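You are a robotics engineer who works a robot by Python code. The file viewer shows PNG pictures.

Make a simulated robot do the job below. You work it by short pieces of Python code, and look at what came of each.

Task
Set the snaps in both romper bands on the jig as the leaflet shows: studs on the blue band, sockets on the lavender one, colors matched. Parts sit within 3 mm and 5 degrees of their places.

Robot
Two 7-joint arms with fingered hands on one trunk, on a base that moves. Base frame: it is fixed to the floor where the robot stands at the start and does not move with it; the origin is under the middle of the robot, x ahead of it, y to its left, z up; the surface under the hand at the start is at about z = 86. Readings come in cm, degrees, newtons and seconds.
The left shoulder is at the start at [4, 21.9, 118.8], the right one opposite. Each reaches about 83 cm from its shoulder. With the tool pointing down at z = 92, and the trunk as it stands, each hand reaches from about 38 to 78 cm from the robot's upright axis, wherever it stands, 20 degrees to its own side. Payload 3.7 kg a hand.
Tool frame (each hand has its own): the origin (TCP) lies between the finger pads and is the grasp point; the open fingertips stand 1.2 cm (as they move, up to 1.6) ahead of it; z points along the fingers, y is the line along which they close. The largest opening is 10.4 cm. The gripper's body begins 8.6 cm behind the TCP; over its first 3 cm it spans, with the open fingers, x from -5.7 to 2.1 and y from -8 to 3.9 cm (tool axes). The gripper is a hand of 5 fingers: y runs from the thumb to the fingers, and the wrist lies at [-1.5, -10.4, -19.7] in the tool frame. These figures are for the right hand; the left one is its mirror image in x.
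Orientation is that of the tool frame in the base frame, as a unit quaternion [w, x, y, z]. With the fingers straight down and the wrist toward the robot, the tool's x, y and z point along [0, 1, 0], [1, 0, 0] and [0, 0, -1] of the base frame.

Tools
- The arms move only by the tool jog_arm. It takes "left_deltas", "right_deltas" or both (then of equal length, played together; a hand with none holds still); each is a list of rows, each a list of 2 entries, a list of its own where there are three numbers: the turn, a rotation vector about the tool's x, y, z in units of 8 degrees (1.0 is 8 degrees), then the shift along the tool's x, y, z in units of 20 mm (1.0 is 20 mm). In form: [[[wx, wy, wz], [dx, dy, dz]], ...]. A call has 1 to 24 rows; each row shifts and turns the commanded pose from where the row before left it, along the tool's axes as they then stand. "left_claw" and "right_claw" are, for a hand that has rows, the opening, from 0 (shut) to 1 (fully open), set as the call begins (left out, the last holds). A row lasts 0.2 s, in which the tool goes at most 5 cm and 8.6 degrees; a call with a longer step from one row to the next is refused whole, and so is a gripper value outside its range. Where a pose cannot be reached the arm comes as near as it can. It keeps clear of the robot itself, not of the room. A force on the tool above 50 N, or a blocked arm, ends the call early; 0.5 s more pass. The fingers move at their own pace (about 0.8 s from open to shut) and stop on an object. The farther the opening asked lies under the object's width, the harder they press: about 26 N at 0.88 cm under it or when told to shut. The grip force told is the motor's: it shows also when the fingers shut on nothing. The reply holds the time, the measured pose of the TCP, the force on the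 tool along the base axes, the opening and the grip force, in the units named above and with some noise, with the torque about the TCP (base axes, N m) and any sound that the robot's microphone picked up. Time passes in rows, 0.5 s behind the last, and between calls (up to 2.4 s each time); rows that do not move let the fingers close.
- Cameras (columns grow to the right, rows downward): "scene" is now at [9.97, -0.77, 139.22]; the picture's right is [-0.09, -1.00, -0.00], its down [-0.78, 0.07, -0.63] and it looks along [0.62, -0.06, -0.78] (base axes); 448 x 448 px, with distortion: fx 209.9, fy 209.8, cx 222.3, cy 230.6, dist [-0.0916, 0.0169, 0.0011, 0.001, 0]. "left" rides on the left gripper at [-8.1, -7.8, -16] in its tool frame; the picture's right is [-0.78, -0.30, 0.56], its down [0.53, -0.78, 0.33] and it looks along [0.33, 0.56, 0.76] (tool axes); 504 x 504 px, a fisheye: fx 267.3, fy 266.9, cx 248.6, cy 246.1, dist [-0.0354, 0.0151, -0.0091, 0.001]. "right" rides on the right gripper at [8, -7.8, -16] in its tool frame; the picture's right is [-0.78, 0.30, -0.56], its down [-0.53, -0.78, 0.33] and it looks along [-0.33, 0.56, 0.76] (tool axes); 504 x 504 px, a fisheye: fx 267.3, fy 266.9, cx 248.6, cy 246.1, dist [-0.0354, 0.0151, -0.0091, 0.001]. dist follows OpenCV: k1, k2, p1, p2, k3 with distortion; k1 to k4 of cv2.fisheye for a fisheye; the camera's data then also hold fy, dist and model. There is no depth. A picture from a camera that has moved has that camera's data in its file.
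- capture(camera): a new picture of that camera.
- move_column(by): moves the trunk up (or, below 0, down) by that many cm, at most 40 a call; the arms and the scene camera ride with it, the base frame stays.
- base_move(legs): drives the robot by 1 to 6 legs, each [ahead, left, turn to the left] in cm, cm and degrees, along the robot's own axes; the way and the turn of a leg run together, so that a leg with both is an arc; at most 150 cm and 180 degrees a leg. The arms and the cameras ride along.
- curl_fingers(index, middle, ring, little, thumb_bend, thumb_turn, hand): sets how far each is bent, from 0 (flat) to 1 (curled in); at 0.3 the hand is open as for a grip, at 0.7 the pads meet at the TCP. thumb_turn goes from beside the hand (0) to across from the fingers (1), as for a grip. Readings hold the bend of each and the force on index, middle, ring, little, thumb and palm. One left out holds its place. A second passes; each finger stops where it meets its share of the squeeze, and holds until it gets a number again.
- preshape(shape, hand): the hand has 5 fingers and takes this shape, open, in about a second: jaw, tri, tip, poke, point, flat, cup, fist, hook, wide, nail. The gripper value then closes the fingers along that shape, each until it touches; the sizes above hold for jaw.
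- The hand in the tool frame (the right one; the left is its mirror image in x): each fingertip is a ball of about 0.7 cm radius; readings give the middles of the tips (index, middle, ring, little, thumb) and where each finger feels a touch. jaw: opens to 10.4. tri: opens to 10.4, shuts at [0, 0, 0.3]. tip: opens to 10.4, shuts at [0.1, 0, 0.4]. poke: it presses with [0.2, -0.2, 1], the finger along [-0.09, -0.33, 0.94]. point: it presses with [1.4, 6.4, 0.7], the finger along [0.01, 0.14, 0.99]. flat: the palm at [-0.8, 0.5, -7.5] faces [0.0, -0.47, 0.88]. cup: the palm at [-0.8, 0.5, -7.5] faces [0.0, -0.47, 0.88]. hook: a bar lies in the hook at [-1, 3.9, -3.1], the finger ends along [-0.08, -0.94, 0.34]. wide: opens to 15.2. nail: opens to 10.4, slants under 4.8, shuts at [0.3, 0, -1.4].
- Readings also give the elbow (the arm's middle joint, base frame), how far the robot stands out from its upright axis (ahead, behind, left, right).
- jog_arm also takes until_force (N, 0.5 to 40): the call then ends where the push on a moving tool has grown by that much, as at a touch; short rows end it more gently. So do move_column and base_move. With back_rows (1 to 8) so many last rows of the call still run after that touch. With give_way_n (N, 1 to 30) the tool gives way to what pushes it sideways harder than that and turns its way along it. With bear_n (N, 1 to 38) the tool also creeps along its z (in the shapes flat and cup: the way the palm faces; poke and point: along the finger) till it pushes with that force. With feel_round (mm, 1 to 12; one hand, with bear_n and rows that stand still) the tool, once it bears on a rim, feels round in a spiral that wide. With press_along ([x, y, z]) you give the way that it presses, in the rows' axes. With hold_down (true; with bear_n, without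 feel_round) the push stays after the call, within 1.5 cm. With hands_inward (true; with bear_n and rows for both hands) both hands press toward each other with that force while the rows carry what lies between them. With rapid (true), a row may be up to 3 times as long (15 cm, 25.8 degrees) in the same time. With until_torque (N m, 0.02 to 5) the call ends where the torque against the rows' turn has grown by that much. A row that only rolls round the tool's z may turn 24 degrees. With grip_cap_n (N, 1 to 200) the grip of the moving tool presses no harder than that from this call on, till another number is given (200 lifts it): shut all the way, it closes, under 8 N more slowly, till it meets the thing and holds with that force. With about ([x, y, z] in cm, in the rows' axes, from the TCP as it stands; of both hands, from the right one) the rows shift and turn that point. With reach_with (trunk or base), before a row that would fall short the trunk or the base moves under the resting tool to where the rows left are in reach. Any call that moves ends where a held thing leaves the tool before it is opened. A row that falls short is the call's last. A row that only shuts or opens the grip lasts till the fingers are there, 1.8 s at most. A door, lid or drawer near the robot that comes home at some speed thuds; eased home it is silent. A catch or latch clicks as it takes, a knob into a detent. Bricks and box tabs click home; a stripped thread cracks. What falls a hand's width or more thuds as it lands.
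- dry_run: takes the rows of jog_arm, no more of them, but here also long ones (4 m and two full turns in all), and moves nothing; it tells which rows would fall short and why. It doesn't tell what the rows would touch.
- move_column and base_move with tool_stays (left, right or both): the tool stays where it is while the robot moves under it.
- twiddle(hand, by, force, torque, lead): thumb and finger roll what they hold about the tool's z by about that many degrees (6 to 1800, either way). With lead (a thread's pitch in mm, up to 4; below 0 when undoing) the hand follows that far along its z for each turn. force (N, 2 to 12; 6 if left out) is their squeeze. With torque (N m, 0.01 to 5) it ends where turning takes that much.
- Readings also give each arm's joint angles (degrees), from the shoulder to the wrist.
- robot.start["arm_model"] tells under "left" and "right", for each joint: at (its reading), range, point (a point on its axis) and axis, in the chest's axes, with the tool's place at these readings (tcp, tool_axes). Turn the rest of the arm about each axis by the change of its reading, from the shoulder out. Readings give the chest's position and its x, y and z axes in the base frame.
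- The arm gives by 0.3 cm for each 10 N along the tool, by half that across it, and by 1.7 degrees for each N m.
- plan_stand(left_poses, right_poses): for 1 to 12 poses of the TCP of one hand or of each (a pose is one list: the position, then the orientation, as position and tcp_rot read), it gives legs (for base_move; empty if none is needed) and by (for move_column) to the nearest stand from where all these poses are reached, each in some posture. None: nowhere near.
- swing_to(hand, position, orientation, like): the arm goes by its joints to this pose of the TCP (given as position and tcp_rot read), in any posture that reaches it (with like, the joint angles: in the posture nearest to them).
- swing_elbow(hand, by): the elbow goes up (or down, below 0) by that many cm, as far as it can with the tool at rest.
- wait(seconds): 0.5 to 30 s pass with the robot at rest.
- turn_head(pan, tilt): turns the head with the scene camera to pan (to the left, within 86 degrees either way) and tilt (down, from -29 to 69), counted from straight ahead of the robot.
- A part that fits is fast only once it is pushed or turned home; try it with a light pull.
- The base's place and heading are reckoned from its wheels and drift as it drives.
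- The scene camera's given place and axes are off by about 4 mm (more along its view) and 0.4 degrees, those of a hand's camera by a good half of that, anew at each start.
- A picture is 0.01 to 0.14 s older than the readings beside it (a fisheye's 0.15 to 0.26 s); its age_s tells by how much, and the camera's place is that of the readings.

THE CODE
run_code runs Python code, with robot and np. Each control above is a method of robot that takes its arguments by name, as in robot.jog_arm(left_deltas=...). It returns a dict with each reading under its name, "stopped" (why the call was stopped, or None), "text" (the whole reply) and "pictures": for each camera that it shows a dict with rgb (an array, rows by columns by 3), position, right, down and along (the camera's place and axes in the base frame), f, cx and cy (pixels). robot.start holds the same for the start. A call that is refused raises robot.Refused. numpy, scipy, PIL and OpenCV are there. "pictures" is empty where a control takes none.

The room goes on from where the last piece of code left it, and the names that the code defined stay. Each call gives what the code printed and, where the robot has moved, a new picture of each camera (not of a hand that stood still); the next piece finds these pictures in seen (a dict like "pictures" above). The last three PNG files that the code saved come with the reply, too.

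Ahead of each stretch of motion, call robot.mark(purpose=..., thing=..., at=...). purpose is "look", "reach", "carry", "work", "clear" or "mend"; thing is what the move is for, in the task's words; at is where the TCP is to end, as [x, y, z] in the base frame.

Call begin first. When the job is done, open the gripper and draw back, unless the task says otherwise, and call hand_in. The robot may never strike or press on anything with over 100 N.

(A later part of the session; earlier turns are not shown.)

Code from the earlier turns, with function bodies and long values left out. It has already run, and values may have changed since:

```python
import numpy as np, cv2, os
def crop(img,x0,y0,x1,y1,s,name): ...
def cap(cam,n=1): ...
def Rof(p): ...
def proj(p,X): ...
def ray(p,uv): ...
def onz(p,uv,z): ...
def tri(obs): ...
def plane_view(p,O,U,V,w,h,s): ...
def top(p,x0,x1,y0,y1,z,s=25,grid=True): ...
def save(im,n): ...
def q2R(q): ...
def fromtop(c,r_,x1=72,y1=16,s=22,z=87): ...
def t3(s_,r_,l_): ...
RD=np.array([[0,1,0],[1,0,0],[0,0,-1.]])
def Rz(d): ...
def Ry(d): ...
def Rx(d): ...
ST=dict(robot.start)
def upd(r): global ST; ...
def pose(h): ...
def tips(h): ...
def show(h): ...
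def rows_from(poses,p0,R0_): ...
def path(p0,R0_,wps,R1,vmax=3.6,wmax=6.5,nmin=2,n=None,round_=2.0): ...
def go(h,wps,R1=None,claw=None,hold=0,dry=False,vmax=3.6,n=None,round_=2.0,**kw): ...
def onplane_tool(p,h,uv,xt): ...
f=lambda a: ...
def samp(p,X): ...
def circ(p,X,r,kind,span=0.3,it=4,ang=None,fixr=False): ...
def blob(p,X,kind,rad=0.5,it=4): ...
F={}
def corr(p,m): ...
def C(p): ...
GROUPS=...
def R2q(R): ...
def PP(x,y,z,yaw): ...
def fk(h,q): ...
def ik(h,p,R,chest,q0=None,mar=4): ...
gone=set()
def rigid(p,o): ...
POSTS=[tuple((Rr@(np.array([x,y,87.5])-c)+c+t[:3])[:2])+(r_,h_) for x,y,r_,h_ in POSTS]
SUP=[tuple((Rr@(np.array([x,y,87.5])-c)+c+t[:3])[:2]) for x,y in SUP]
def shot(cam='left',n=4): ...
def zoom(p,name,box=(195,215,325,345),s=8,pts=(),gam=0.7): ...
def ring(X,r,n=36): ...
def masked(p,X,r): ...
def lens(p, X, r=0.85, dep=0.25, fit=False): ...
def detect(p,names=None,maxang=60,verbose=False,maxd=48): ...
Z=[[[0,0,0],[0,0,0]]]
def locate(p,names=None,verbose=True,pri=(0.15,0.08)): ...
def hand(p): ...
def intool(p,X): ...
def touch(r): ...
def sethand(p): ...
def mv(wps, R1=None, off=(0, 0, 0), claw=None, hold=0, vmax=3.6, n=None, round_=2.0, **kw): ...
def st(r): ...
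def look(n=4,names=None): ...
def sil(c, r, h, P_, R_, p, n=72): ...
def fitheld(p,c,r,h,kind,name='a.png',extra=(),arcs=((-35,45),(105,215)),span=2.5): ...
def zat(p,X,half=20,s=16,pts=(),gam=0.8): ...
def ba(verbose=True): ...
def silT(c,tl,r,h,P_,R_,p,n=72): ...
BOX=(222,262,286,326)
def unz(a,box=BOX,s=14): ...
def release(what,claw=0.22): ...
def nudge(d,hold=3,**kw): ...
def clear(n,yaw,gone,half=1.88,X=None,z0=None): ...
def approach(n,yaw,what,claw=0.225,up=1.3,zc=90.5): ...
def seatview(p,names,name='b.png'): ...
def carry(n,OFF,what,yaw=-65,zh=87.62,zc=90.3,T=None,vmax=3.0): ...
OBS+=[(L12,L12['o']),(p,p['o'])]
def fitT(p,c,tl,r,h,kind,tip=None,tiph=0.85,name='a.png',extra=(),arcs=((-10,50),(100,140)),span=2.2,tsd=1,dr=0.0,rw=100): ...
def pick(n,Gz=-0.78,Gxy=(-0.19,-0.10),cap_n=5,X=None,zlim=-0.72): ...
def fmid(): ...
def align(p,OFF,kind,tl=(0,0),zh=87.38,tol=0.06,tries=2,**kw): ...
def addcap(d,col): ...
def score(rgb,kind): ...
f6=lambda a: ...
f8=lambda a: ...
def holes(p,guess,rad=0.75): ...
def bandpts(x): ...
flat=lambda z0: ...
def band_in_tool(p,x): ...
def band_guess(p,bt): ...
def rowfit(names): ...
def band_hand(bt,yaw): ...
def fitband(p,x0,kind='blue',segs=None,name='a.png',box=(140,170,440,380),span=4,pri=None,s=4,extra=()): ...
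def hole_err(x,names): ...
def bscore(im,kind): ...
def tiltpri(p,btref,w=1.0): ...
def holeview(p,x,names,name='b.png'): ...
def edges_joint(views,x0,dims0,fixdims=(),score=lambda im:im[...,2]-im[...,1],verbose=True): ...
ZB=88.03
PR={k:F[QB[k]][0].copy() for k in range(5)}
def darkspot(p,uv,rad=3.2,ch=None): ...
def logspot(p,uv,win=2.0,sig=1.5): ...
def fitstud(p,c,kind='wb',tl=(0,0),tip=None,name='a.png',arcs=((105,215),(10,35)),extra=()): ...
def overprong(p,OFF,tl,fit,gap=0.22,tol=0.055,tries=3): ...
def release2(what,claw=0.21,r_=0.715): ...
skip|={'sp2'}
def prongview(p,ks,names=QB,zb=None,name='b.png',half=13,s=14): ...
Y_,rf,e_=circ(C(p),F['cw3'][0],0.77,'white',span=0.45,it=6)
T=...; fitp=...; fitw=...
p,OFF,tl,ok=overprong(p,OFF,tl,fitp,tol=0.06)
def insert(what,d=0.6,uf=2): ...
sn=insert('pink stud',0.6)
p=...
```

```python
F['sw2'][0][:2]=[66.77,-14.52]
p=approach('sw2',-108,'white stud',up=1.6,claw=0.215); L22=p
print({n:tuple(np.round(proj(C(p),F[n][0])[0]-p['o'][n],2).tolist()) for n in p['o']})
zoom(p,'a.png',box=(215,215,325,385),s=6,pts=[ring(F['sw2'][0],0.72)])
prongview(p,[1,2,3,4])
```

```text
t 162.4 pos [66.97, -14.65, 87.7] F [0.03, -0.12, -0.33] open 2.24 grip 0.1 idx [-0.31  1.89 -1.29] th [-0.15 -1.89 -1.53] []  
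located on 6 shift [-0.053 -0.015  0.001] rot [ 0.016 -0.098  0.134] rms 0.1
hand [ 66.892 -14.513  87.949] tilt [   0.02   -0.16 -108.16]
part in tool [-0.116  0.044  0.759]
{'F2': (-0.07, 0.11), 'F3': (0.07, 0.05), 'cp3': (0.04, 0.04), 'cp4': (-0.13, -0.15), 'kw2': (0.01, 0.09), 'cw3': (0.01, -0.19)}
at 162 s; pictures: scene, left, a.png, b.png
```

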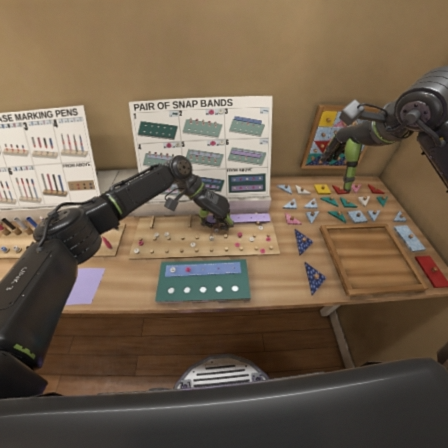

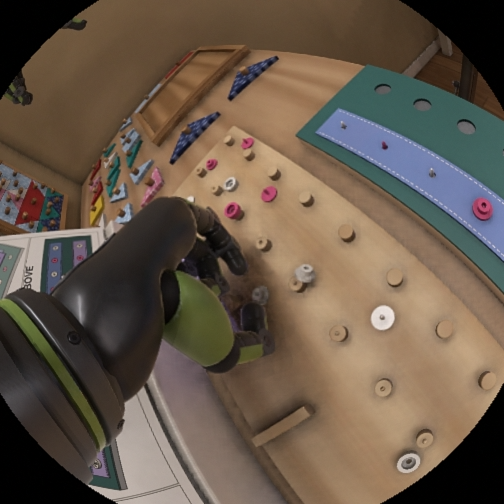

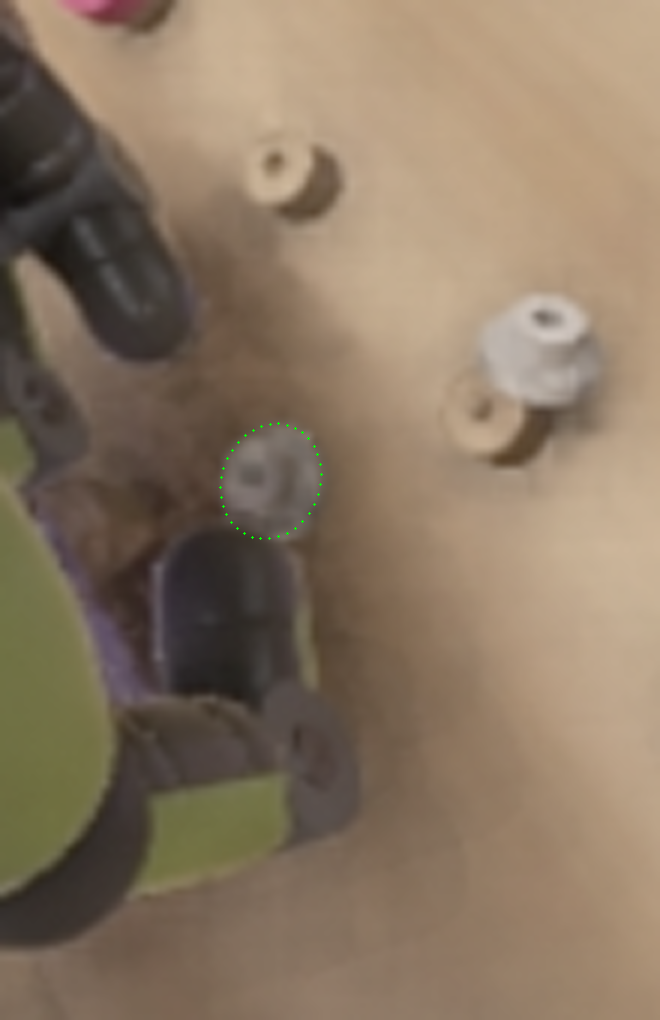

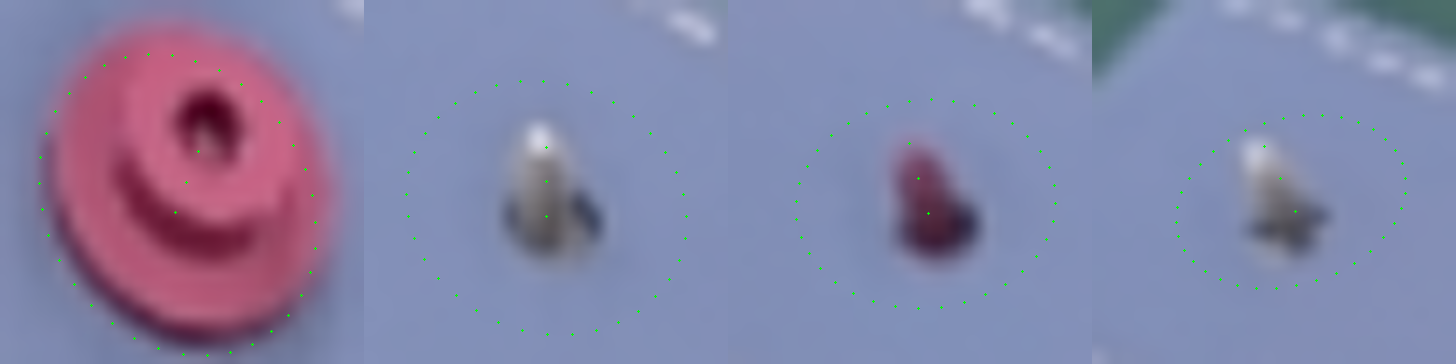

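```python
OBS.append((p,p['o']))
def touchmid():
    import ast
    l=[l for l in ST['text'].split('\n') if l.startswith('left_touch')]
    if not l: return None
    t=ast.literal_eval(l[0].split(': ')[1].replace(' -,',' None,').replace('[-,','[None,').replace(' -]',' None]'))
    return (np.array(t[0])+np.array(t[4]))/2 if t[0] and t[4] else None
def depthfit(p,fit,z0,**k):
    # slide along the view ray so that y agrees with the fingers
    c,tl=fit(p,[-0.28,fmid()[1]-0.03,z0],name=None); tm=touchmid(); ym=fmid()[1] if tm is None else (fmid()[1]+tm[1])/2
    dz=np.clip((ym-c[1])/0.48*0.5,-0.1,0.1); print('touch mid',tm,'dz',round(dz,3))
    return fit(p,c+dz*np.array([0.5,0.48,1]),**k)
p,ok=pick('sw2',Gz=-0.72,Gxy=(-0.19,-0.10),zlim=-0.66); zp=intool(p,F['sw2'][0])[2]
if ok:
    T=PR[2]; OFF=np.array([-0.28,fmid()[1]+0.05,zp+0.05])
    p=carry('B2',OFF,'white stud',zh=88.6,zc=90.6,T=T); L23=p
    OFF,tl=depthfit(p,fitw,zp+0.05,extra=[T+np.outer([0.21,0.5,0.78],[0,0,1])]); print(intool(p,T+[0,0,0.78])-OFF)
```

```text
t 163.6 pos [67.07, -14.77, 86.15] F [0.1, -0.1, -0.4] open 2.24 grip 0.1 idx [-0.31  1.89 -1.29] th [-0.15 -1.89 -1.53] []  
t 164.5 pos [67.15, -14.89, 86.03] F [-0.17, -0.31, 1.8] open 2.29 grip 0.1 idx [-0.2   1.78 -1.42] th [-0.15 -1.89 -1.53] ['left_touch: [[-0.66, 1.35, -0.64], -, -, -, [-0.26, -1.9, -0.68]]']  
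located on 3 shift [-0.033  0.048 -0.015] rot [0.045 0.007 0.021] rms 0.04
hand [ 66.971 -14.764  86.34 ] tilt [  -0.13   -0.3  -108.01]
before closing [-0.264 -0.166 -0.851]
t 166.0 pos [67.11, -14.93, 86.19] F [0.2, -0.99, 3.47] open 0.82 grip 4.5 idx [-0.46  0.73 -1.46] th [-0.24 -1.52 -1.52] ['left_touch: [[-0.37, 0.49, -0.78], -, -, -, [-0.2, -0.96, -0.81]]']  
located on 4 shift [ 0.012  0.035 -0.129] rot [0.054 0.12  0.08 ] rms 0.07
hand [ 66.959 -14.774  86.387] tilt [  -0.15   -0.3  -107.96]
part was at [-0.256 -0.18  -0.805]
t 169.2 pos [53.1, -10.24, 88.14] F [-0.12, 0.05, -0.05] open 0.76 grip 5.5 idx [-0.46  0.73 -1.46] th [-0.17 -1.56 -1.52] ['left_touch: [[-0.2, 0.28, -0.65], -, -, -, [-0.06, -0.94, -0.76]]']  
located on 6 shift [-0.06   0.136  0.037] rot [-0.055  0.009  0.023] rms 0.05
hand [ 53.088 -10.192  88.383] tilt [  0.07   0.17 -65.14]
target in tool [-0.263 -0.388  0.564]
held [-0.442 -0.377 -0.755] tilt [-0.13   0.261] res 0.17 finger mid [-0.315 -0.415 -1.49 ]
bore at [399. 430.] guess [401. 434.]
held [-0.441 -0.372 -0.755] tilt [0.68  1.347] res 0.15 finger mid [-0.315 -0.415 -1.49 ]
touch mid [-0.13  -0.33  -0.705] dz -0.001
held [-0.443 -0.377 -0.756] tilt [-0.13  0.26] res 0.17 finger mid [-0.315 -0.415 -1.49 ]
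bore at [399. 430.] guess [401. 434.]
held [-0.442 -0.372 -0.756] tilt [0.683 1.342] res 0.15 finger mid [-0.315 -0.415 -1.49 ]
[ 0.178 -0.019  0.539]
at 169 s; pictures: scene, left, c.png, a.png
```

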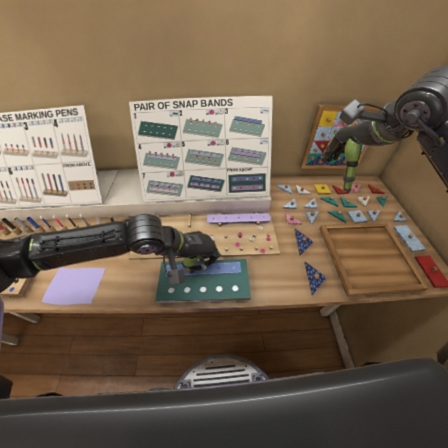

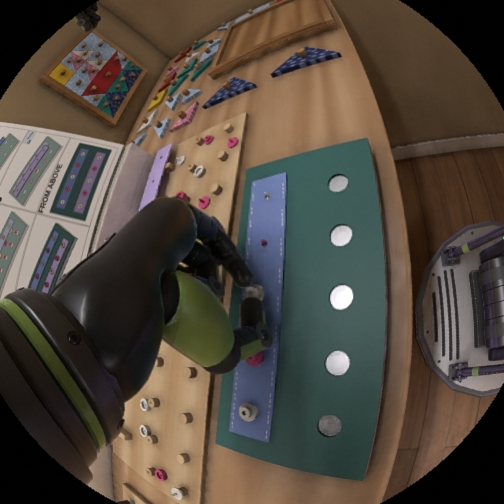

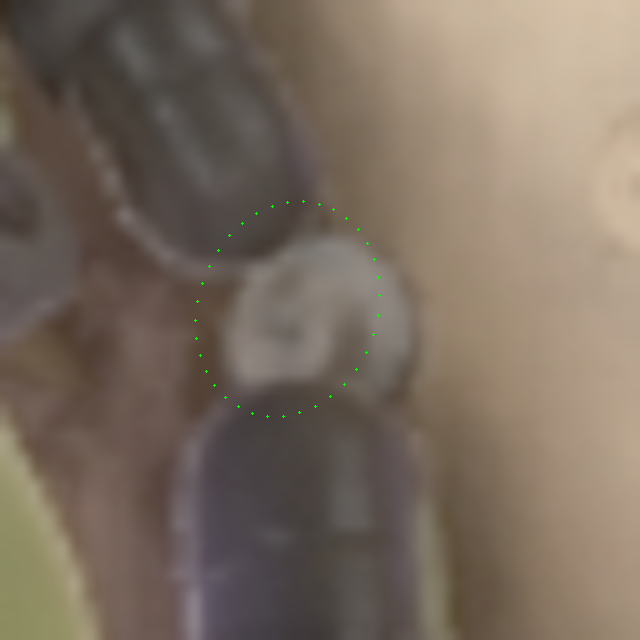

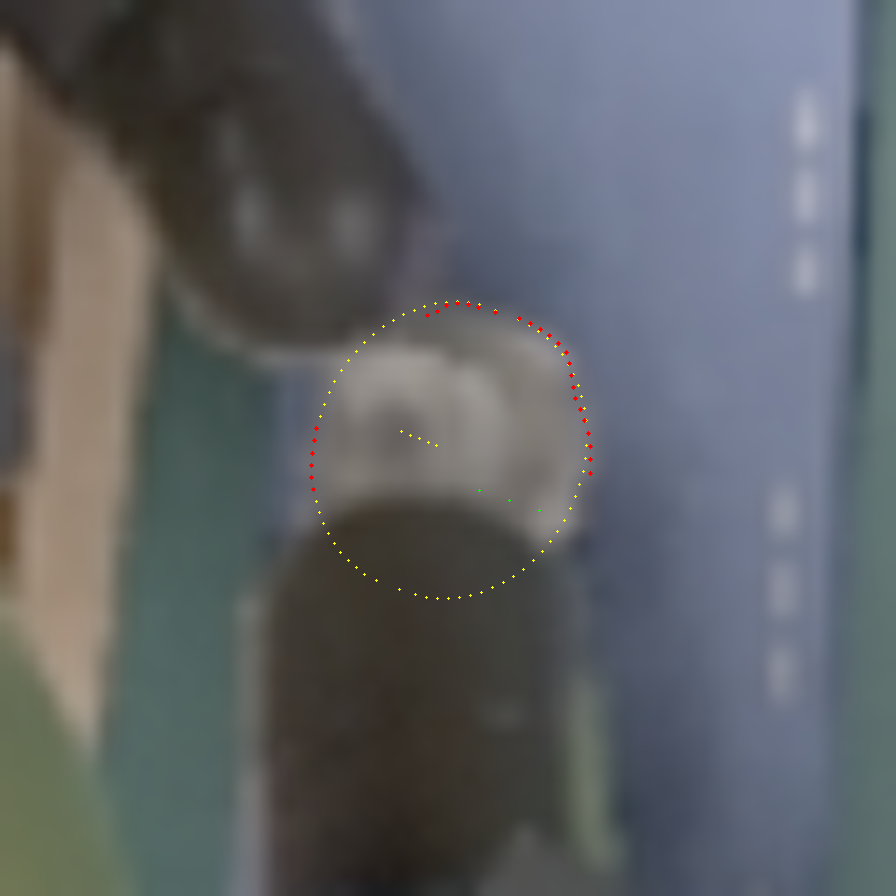

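```python
robot.mark(purpose='carry',thing='white stud',at=[float(v) for v in np.array(ST['left_position'])+[0,0,-0.3]])
p,OFF,tl,ok=overprong(p,OFF,tl,fitw,tol=0.06); print(ok,OFF,tl)
```

```text
t 170.3 pos [53.25, -10.09, 87.71] F [-0.02, 0.12, 0.29] open 0.76 grip 5.9 idx [-0.46  0.73 -1.46] th [-0.17 -1.56 -1.52] ['left_touch: [[-0.19, 0.28, -0.69], -, -, -, [-0.08, -1.03, -0.81]]']  
located on 6 shift [ 0.028  0.081 -0.002] rot [-0.06  -0.018 -0.03 ] rms 0.07
hand [ 53.231 -10.067  88.107] tilt [  0.18   0.12 -65.19]
held [-0.434 -0.363 -0.756] tilt [-0.167  0.501] res 0.22 finger mid [-0.315 -0.415 -1.49 ]
bore at [399. 431.] guess [399. 432.]
held [-0.432 -0.359 -0.756] tilt [-0.709  1.99 ] res 0.22 finger mid [-0.315 -0.415 -1.49 ]
err [-0.011  0.021  0.262]
True [-0.432 -0.359 -0.756] [-0.709  1.99 ]
at 170 s; pictures: scene, a.png
```

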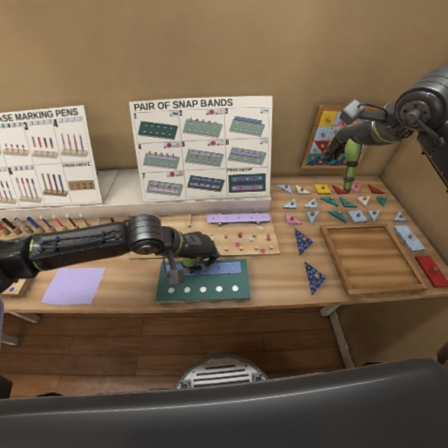

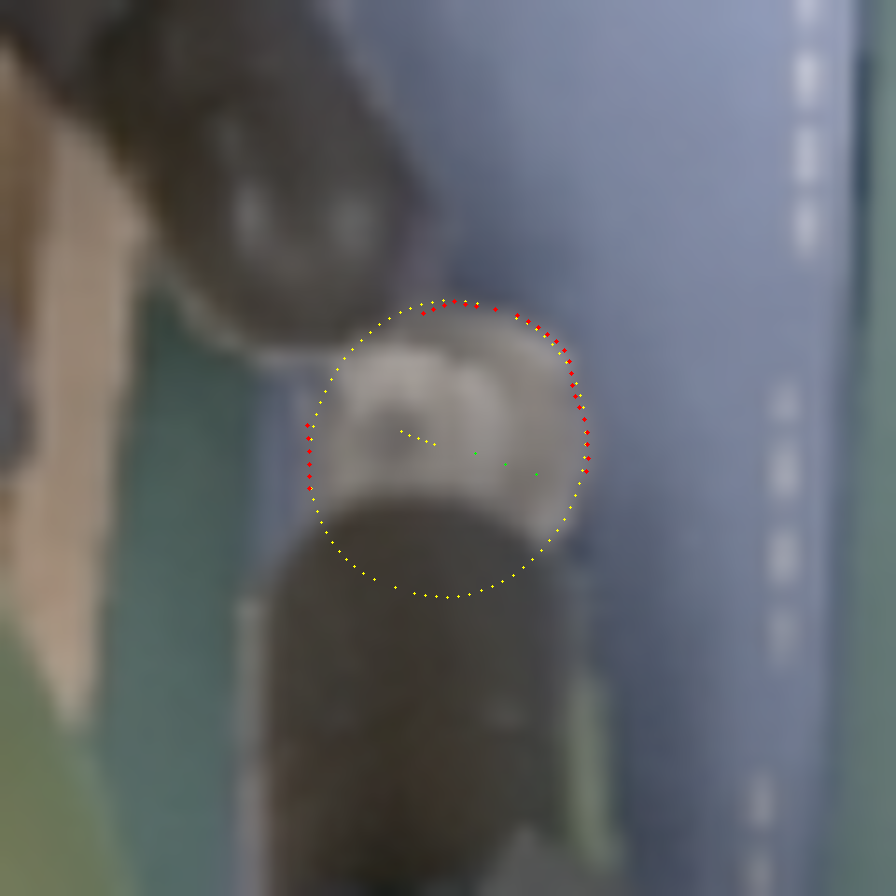

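```python
sn=insert('white stud',0.6); print(sn)
if sn: p=release2('white stud')
for y in range(-125,45,5): print(y,round(clear('sp2',y,gone),2),end='; ')
```

```text
t 172.0 pos [53.32, -10.25, 87.41] F [1.0, -0.92, -0.02] open 0.06 grip 3.3 idx [-0.41  0.37 -1.41] th [-0.24 -1.21 -1.6 ] ['left_touch: [[-0.51, 0.11, -0.76], -, -, -, [-0.39, -0.83, -0.97]]', 'heard: snap'] STOP stopped in row 6 (left hand): the force on the tool changed by as much as was asked; the commanded pose now lies on the row's line, as far along as the tool got
True
t 173.5 pos [53.23, -10.19, 87.24] F [0.44, -0.34, 1.67] open 2.11 grip 0.1 idx [-0.34  1.68 -1.31] th [-0.31 -1.78 -1.45] ['left_touch: [[-0.59, 1.25, -0.69], -, -, -, -]']  
located on 6 shift [-0.018 -0.027 -0.007] rot [0.038 0.006 0.029] rms 0.02
hand [ 53.259 -10.067  87.526] tilt [  0.13   0.2  -65.21]
-125 0.05; -120 -0.0; -115 -0.2; -110 -0.43; -105 -0.52; -100 -0.35; -95 -0.14; -90 0.05; -85 0.04; -80 -0.03; -75 -0.11; -70 -0.18; -65 -0.26; -60 -0.34; -55 -0.43; -50 -0.51; -45 -0.59; -40 -0.68; -35 -0.7; -30 -0.7; -25 -0.7; -20 -0.7; -15 -0.7; -10 -0.7; -5 -0.7; 0 -0.7; 5 -0.7; 10 -0.7; 15 -0.7; 20 -0.62; 25 -0.54; 30 -0.45; 35 -0.37; 40 -0.29;
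at 174 s; pictures: scene, left, a.png
```

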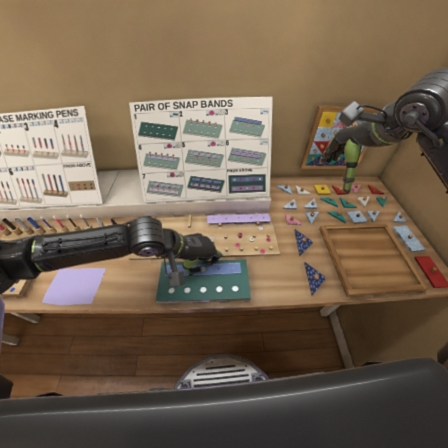

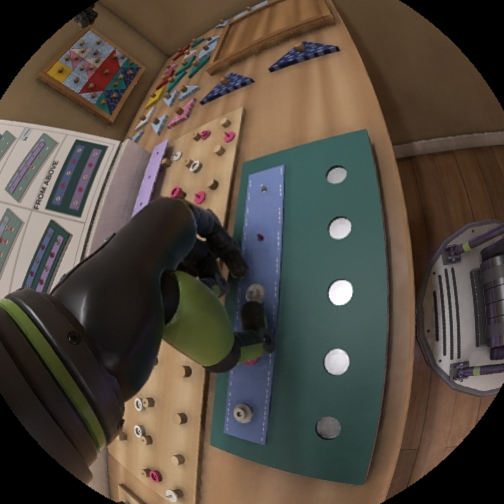

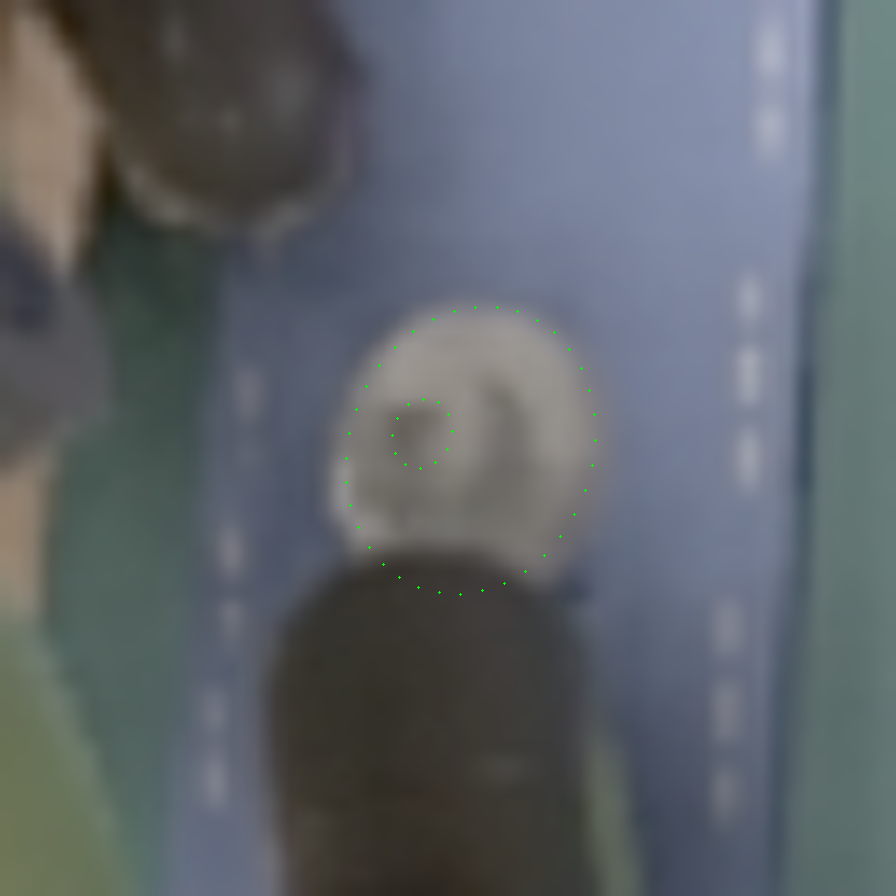

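```python
print(gone, skip)
for m in F:
    if m[0] in 'csk' and m not in gone: print(m,np.round(F[m][0],2),F[m][1:])
print(np.round(np.array(POSTS),2))
print(SUP)
for y in np.arange(-96,-78,2): print(y,round(clear('sp2',y,gone),2),end='; ')
print()
for y in np.arange(-140,-115,2): print(y,round(clear('sp2',y,gone),2),end='; ')
```

```text
{'sp1', 'cw3old', 'hb', 'cp1', 'cw4', 'cw5', 'cp2', 'sw2', 'cw2', 'sw1'} {'qB0', 'qB4', 'sw3', 'sp2', 'qB2', 'qB3', 'qB1'}
cw1 [60.56  9.8  87.97] ['white', 0.77]
cp3 [ 60.64 -20.46  87.16] ['pink', 0.77]
cw6 [ 66.55 -28.9   87.22] ['white', 0.77]
cp4 [ 57.68 -27.65  87.17] ['pink', 0.77]
kp1 [63.77  9.19 87.42] ['pink', 0.77]
kw1 [66.51  4.56 87.49] ['white', 0.77]
kw2 [66.5   1.34 87.49] ['white', 0.77]
kw3 [ 62.14 -25.08  87.48] ['white', 0.77]
kp2 [ 63.76 -21.68  88.12] ['pink', 0.77]
sp2 [ 61.8  -30.3   87.19] ['pink', 0.77]
sw3 [ 62.97 -12.79  87.58] ['white', 0.75]
cw3 [61.87 -7.02 87.22] ['white', 0.77]
[[ 60.3    9.71   0.5    0.8 ]
 [ 60.06   5.26   0.5    0.8 ]
 [ 59.82   0.82   0.5    0.8 ]
 [ 59.58  -3.62   0.5    0.8 ]
 [ 59.34  -8.06   0.5    0.8 ]
 [ 59.09 -12.5    0.5    0.8 ]
 [ 58.85 -16.94   0.5    0.8 ]
 [ 58.61 -21.38   0.5    0.8 ]
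 [ 58.37 -25.82   0.5    0.8 ]
 [ 58.12 -30.26   0.5    0.8 ]
 [ 65.02   9.47   0.5    1.05]
 [ 64.77   5.03   0.5    1.05]
 [ 64.52   0.59   0.5    1.05]
 [ 64.27  -3.85   0.5    1.05]
 [ 64.02  -8.29   0.5    1.05]
 [ 63.76 -12.73   0.5    1.05]
 [ 63.51 -17.18   0.5    1.05]
 [ 63.26 -21.62   0.5    1.05]
 [ 63.01 -26.06   0.5    1.05]
 [ 62.76 -30.5    0.5    1.05]]
[(np.float64(69.7625288857065), np.float64(6.682934690844765)), (np.float64(68.89886296016851), np.float64(-5.819628293162339)), (np.float64(68.32749374962168), np.float64(-15.671330543293484)), (np.float64(67.66382697935312), np.float64(-28.173312242929804))]
-96 -0.18; -94 -0.1; -92 -0.02; -90 0.05; -88 0.06; -86 0.06; -84 0.03; -82 -0.0; -80 -0.03; 
-140 -0.19; -138 -0.16; -136 -0.13; -134 -0.09; -132 -0.06; -130 -0.03; -128 0.01; -126 0.04; -124 0.07; -122 0.1; -120 -0.0; -118 -0.1; -116 -0.17; def locate(p,names=None,verbose=True,pri=(0.15,0.08)):
    p['dp']=np.zeros(6)
    for it in range(2):
        o=detect(C(p),names)
        ns=list(o); X=np.array([F[n][0] for n in ns]); U_=np.array([o[n] for n in ns]); m=MO[p['cam']]
at 174 s; pictures: none, as the robot has not moved
```

```python
p=approach('sp2',-88,'pink stud',up=1.9,claw=0.215)
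X=F['sp2'][0]
a=zat(p,X,half=36,s=12,pts=[ring(X,0.715)]+[ring([x,y,87.84],0.5,20) for x,y,_,_ in POSTS[[9,19,18,8]]] if isinstance(POSTS,np.ndarray) else [ring(X,0.715)]+[ring([POSTS[i][0],POSTS[i][1],87.84],0.5,20) for i in (9,19,18,8)])
save(a,'a.png')
save(top(C(p),56,69,-34,-19,87.2,s=50),'b.png')
```

```text
t 177.2 pos [62.07, -30.43, 88.01] F [-0.04, -0.07, 0.07] open 2.25 grip 0.1 idx [-0.25  1.94 -1.38] th [-0.28 -1.87 -1.54] []  
located on 6 shift [-0.075  0.197  0.003] rot [-0.034 -0.045  0.039] rms 0.19
hand [ 62.083 -30.132  88.246] tilt [ -0.03  -0.46 -87.84]
part in tool [-0.294  0.151  1.055]
at 177 s; pictures: scene, left, a.png, b.png
```

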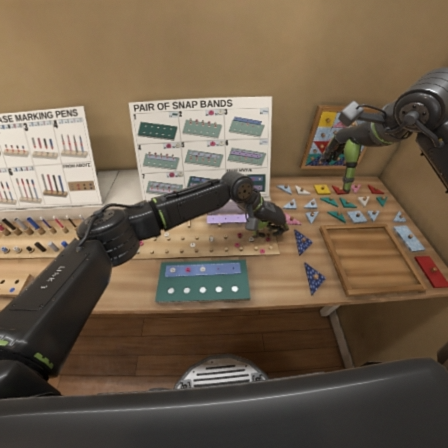

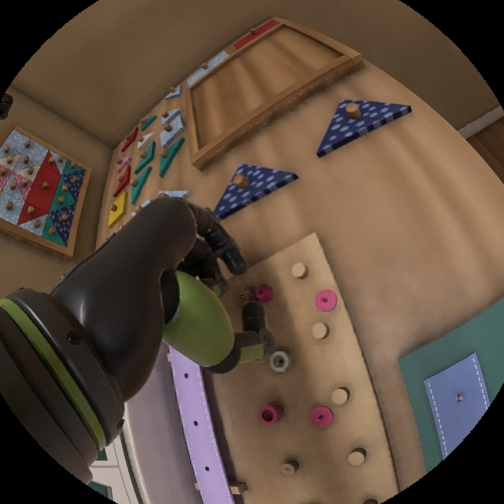

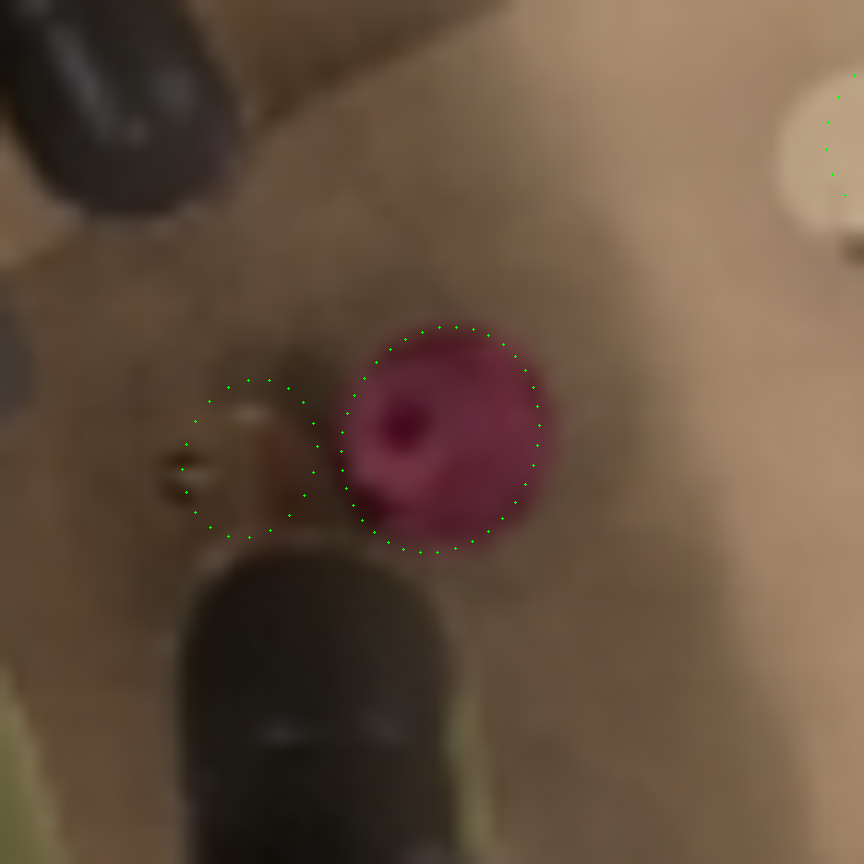

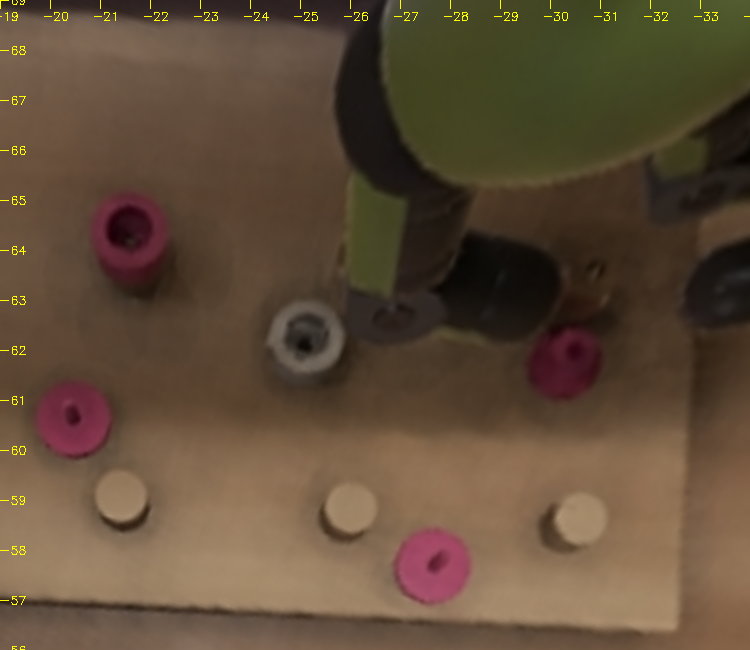

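```python
L24=p
pc=C(p)
Y,rf,e=circ(pc,F['sp2'][0],0.73,'pink',span=0.4,it=5); print(Y,rf,e)
def frm(app,z,z0=87.2):
    c=pc['position']; return c+(np.array([app[0],app[1],z0])-c)*(c[2]-z)/(c[2]-z0)
print(frm((63.55,-30.9),88.15),frm((58.62,-30.57),87.84),frm((58.8,-26.0),87.84),frm((59.05,-21.4),87.84), frm((62.0,-30.48),87.7))
im=top(pc,52,72,-34,-6,87.84,s=36); save(im,'b.png')
print(type(POSTS))
```

```text
[ 61.729 -30.265  87.19 ] 0.7110100350881828 0.016684647923536355
[ 62.992 -30.43   88.15 ] [ 58.435 -30.266  87.84 ] [ 58.608 -25.873  87.84 ] [ 58.849 -21.452  87.84 ] [ 61.753 -30.245  87.7  ]
<class 'list'>
at 177 s; pictures: b.png
```

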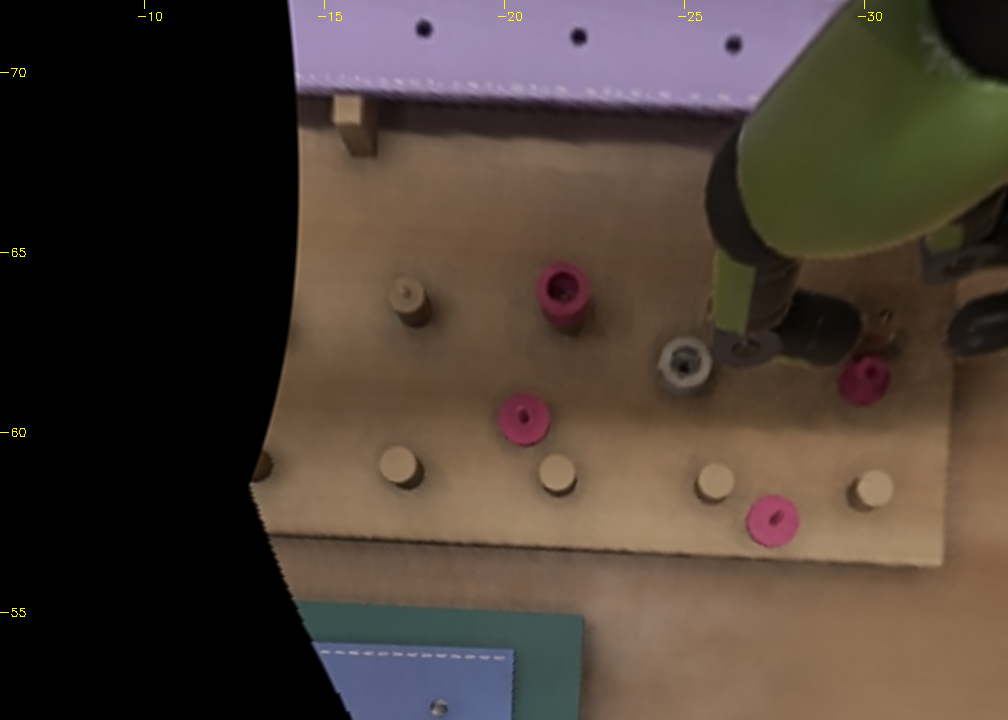

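```python
POSTS=[(x+0.24,y-0.02,r_,h) for x,y,r_,h in POSTS]
F['sp2'][0][:]=[61.73,-30.26,87.19]
for y in np.arange(-92,-68,2): print(y,round(clear('sp2',y,gone),2),end='; ')
def pick(n,Gz=-0.78,Gxy=(-0.19,-0.10),cap_n=5,X=None,zlim=-0.72,yaw=None):
    X=F[n][0] if X is None else X
    mv([[X[0],X[1],X[2]+0.9],X],None if yaw is None else Rz(yaw)@RD,[Gxy[0],Gxy[1],Gz],n=4,round_=0.3)
    r=upd(robot.jog_arm(left_deltas=Z*4,bear_n=3)); st(r)
    if r['left_mean force'][2]<1.0 and r['left_wrist_force'][2]<2:
        r=upd(robot.jog_arm(left_deltas=Z*3,bear_n=3)); st(r)
    p=look(4); e=intool(p,X); print('before closing',e)
    if e[2]>zlim or abs(e[0]-Gxy[0])>0.17 or abs(e[1]-Gxy[1])>0.25:
        print('NOT CLOSED'); zoom(p,'a.png',box=(215,235,305,365),s=8,pts=[ring(X,0.75)]); return p,False
    r=upd(robot.jog_arm(left_deltas=Z*5,left_claw=0.0,grip_cap_n=cap_n,bear_n=3)); st(r)
    if r['left_finger_force']<0.75*cap_n:
        r=upd(robot.jog_arm(left_deltas=Z*3,bear_n=3)); st(r)
    gone.add(n); p=look(6); print('part was at',intool(p,X))
    zoom(p,'c.png',box=BOX,s=10,gam=0.55,pts=[ring(X,0.75)])
    return p,(r['left_finger_force']>0.7*cap_n and 0.6<r['left_opening']<1.3)
```

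```text
-92 0.03; -90 0.04; -88 0.06; -86 0.08; -84 0.13; -82 0.19; -80 0.16; -78 0.12; -76 0.09; -74 0.05; -72 0.02; -70 -0.02;
at 177 s; pictures: none, as the robot has not moved
```

```python
p,ok=pick('sp2',Gz=-0.72,zlim=-0.66,yaw=-82); print(ok)
if ok:
    c,tl=fitp(p,[-0.28,fmid()[1]-0.03,-0.8]); print(c,tl)
```

```text
t 178.3 pos [62.01, -30.6, 86.34] F [0.0, 0.3, 0.1] open 2.25 grip 0.1 idx [-0.25  1.94 -1.38] th [-0.28 -1.87 -1.54] []  
t 179.5 pos [62.06, -30.57, 86.14] F [-0.23, -0.34, 1.74] open 2.26 grip 0.2 idx [-0.3   1.8  -1.47] th [-0.28 -1.87 -1.54] ['left_touch: [[-0.57, 1.4, -0.66], -, -, -, -]']  
located on 6 shift [-0.033  0.234 -0.017] rot [-0.003 -0.048  0.03 ] rms 0.26
hand [ 61.999 -30.37   86.357] tilt [ -0.07  -0.12 -82.05]
before closing [-0.251 -0.144 -0.833]
t 181.0 pos [62.04, -30.56, 86.15] F [0.54, -0.62, 3.3] open 0.87 grip 4.4 idx [-0.38  1.05 -1.38] th [-0.32 -1.37 -1.52] ['left_touch: [[-0.2, 0.78, -0.76], -, -, -, [-0.06, -0.79, -0.81]]']  
located on 6 shift [-0.022  0.193 -0.012] rot [-0.008 -0.053  0.014] rms 0.27
hand [ 61.987 -30.397  86.375] tilt [ -0.06  -0.14 -82.02]
part was at [-0.235 -0.17  -0.816]
True
held [-0.214 -0.175 -0.8  ] tilt [ 0.054 -0.305] res 0.14 finger mid [-0.35 -0.16 -1.45]
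bore at [341. 416.] guess [346. 418.]
held [-0.216 -0.174 -0.8  ] tilt [ 1.479 -1.854] res 0.14 finger mid [-0.35 -0.16 -1.45]
[-0.216 -0.174 -0.8  ] [ 1.479 -1.854]
at 181 s; pictures: scene, left, c.png, a.png
```

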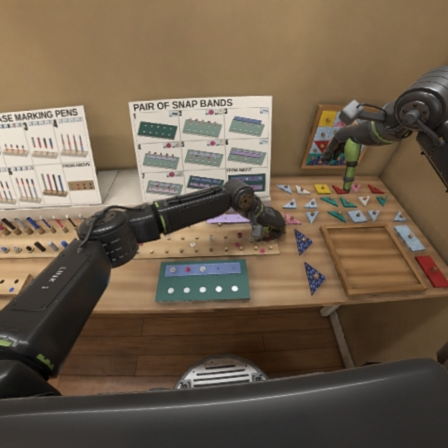

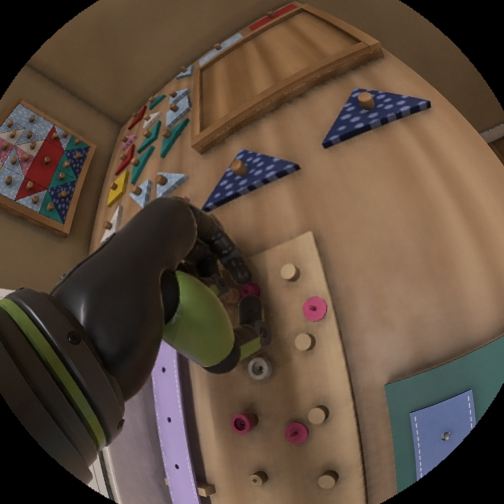

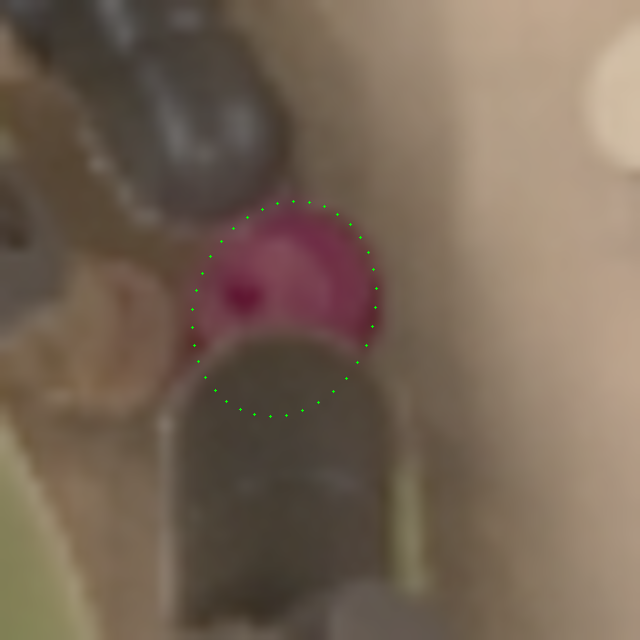

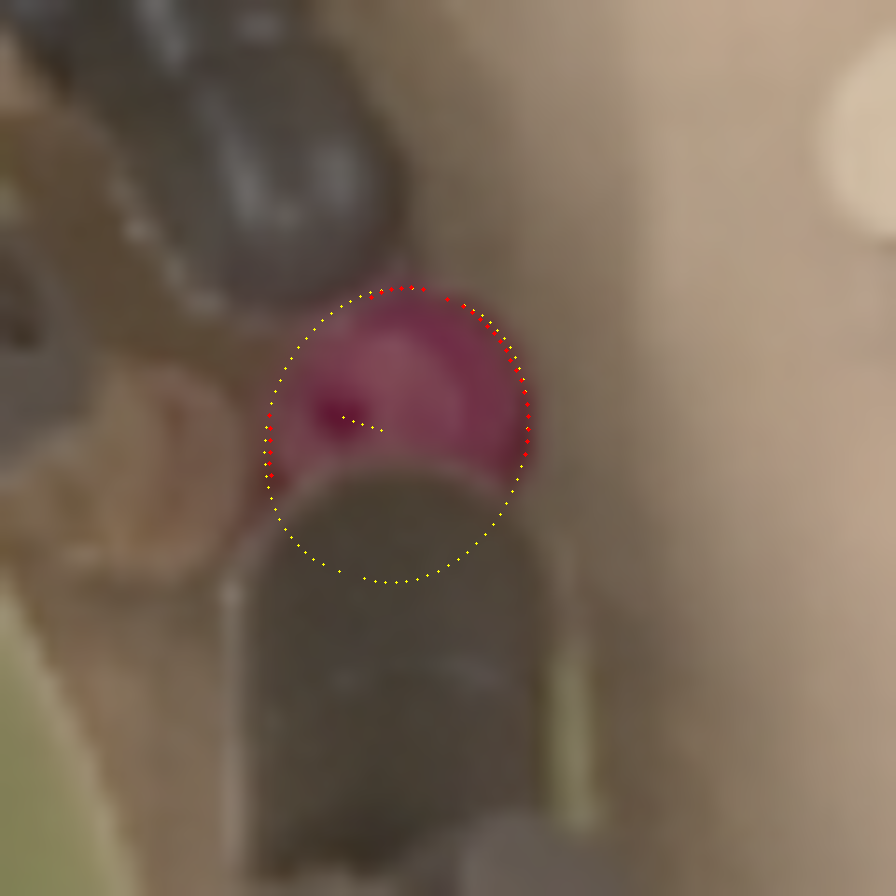

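```python
zp=-0.80; T=PR[3]; OFF=np.array([-0.23,-0.2,-0.77])
p=carry('B3',OFF,'pink stud',zh=88.6,zc=90.6,T=T)
OFF,tl=depthfit(p,fitp,zp+0.05,extra=[T+np.outer([0.21,0.5,0.78],[0,0,1])]); print(OFF,tl,'err',intool(p,T+[0,0,0.78])-OFF)
```

```text
t 184.4 pos [52.84, -14.54, 88.46] F [-0.01, -0.32, 0.06] open 0.88 grip 4.7 idx [-0.38  1.05 -1.38] th [-0.32 -1.37 -1.52] ['left_touch: [[-0.04, 0.45, -0.81], -, -, -, [-0.07, -0.81, -0.81]]']  
located on 6 shift [0.094 0.159 0.109] rot [0.048 0.023 0.001] rms 0.05
hand [ 52.756 -14.345  88.719] tilt [  0.23   0.76 -65.45]
target in tool [-0.154 -0.248  0.904]
held [-0.265 -0.169 -0.75 ] tilt [-0.13   0.178] res 0.12 finger mid [-0.35 -0.16 -1.45]
bore at [349. 418.] guess [359. 414.]
held [-0.264 -0.169 -0.75 ] tilt [-2.41  -0.463] res 0.1 finger mid [-0.35 -0.16 -1.45]
touch mid [-0.055 -0.18  -0.81 ] dz -0.001
held [-0.265 -0.17  -0.751] tilt [-0.129  0.177] res 0.12 finger mid [-0.35 -0.16 -1.45]
bore at [349. 418.] guess [359. 414.]
held [-0.264 -0.17  -0.751] tilt [-2.406 -0.47 ] res 0.1 finger mid [-0.35 -0.16 -1.45]
[-0.264 -0.17  -0.751] [-2.406 -0.47 ] err [ 0.107 -0.088  0.875]
at 184 s; pictures: scene, left, a.png
```

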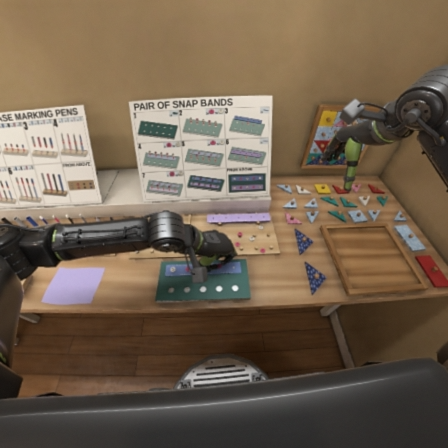

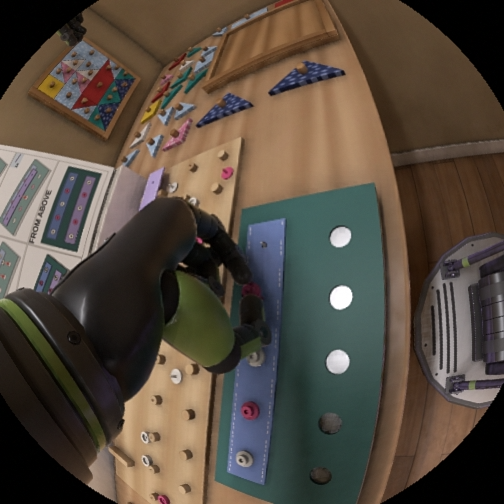

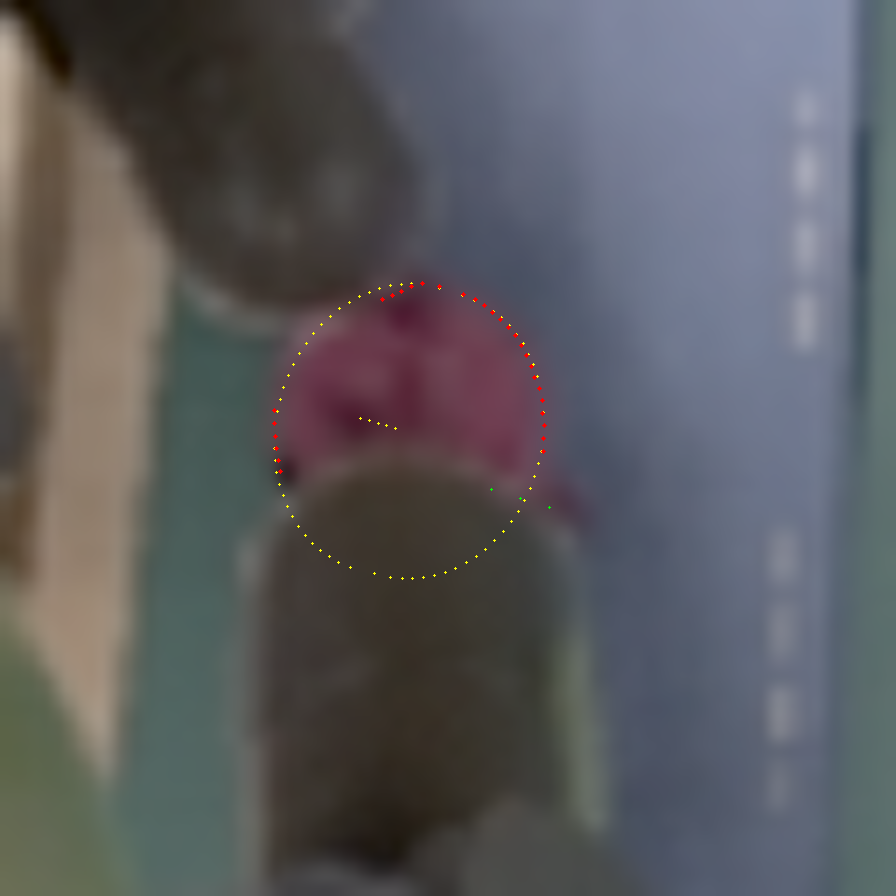

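```python
p,OFF,tl,ok=overprong(p,OFF,tl,fitp,tol=0.06); print(ok,OFF,tl)
```

```text
t 185.5 pos [52.78, -14.27, 87.68] F [0.36, -0.13, -0.13] open 0.88 grip 5.0 idx [-0.38  1.05 -1.38] th [-0.32 -1.37 -1.52] ['left_touch: [[-0.01, 0.51, -0.75], -, -, -, [-0.02, -0.74, -0.84]]']  
located on 6 shift [0.029 0.021 0.038] rot [-0.    -0.012  0.03 ] rms 0.06
hand [ 52.846 -14.197  88.046] tilt [  0.21   0.65 -65.41]
held [-0.273 -0.159 -0.751] tilt [0.062 0.179] res 0.1 finger mid [-0.35 -0.16 -1.45]
bore at [361. 424.] guess [360. 412.]
held [-0.272 -0.172 -0.751] tilt [-1.437  0.013] res 0.17 finger mid [-0.35 -0.16 -1.45]
err [-0.03   0.004  0.201]
True [-0.272 -0.172 -0.751] [-1.437  0.013]
at 186 s; pictures: scene, left, a.png
```

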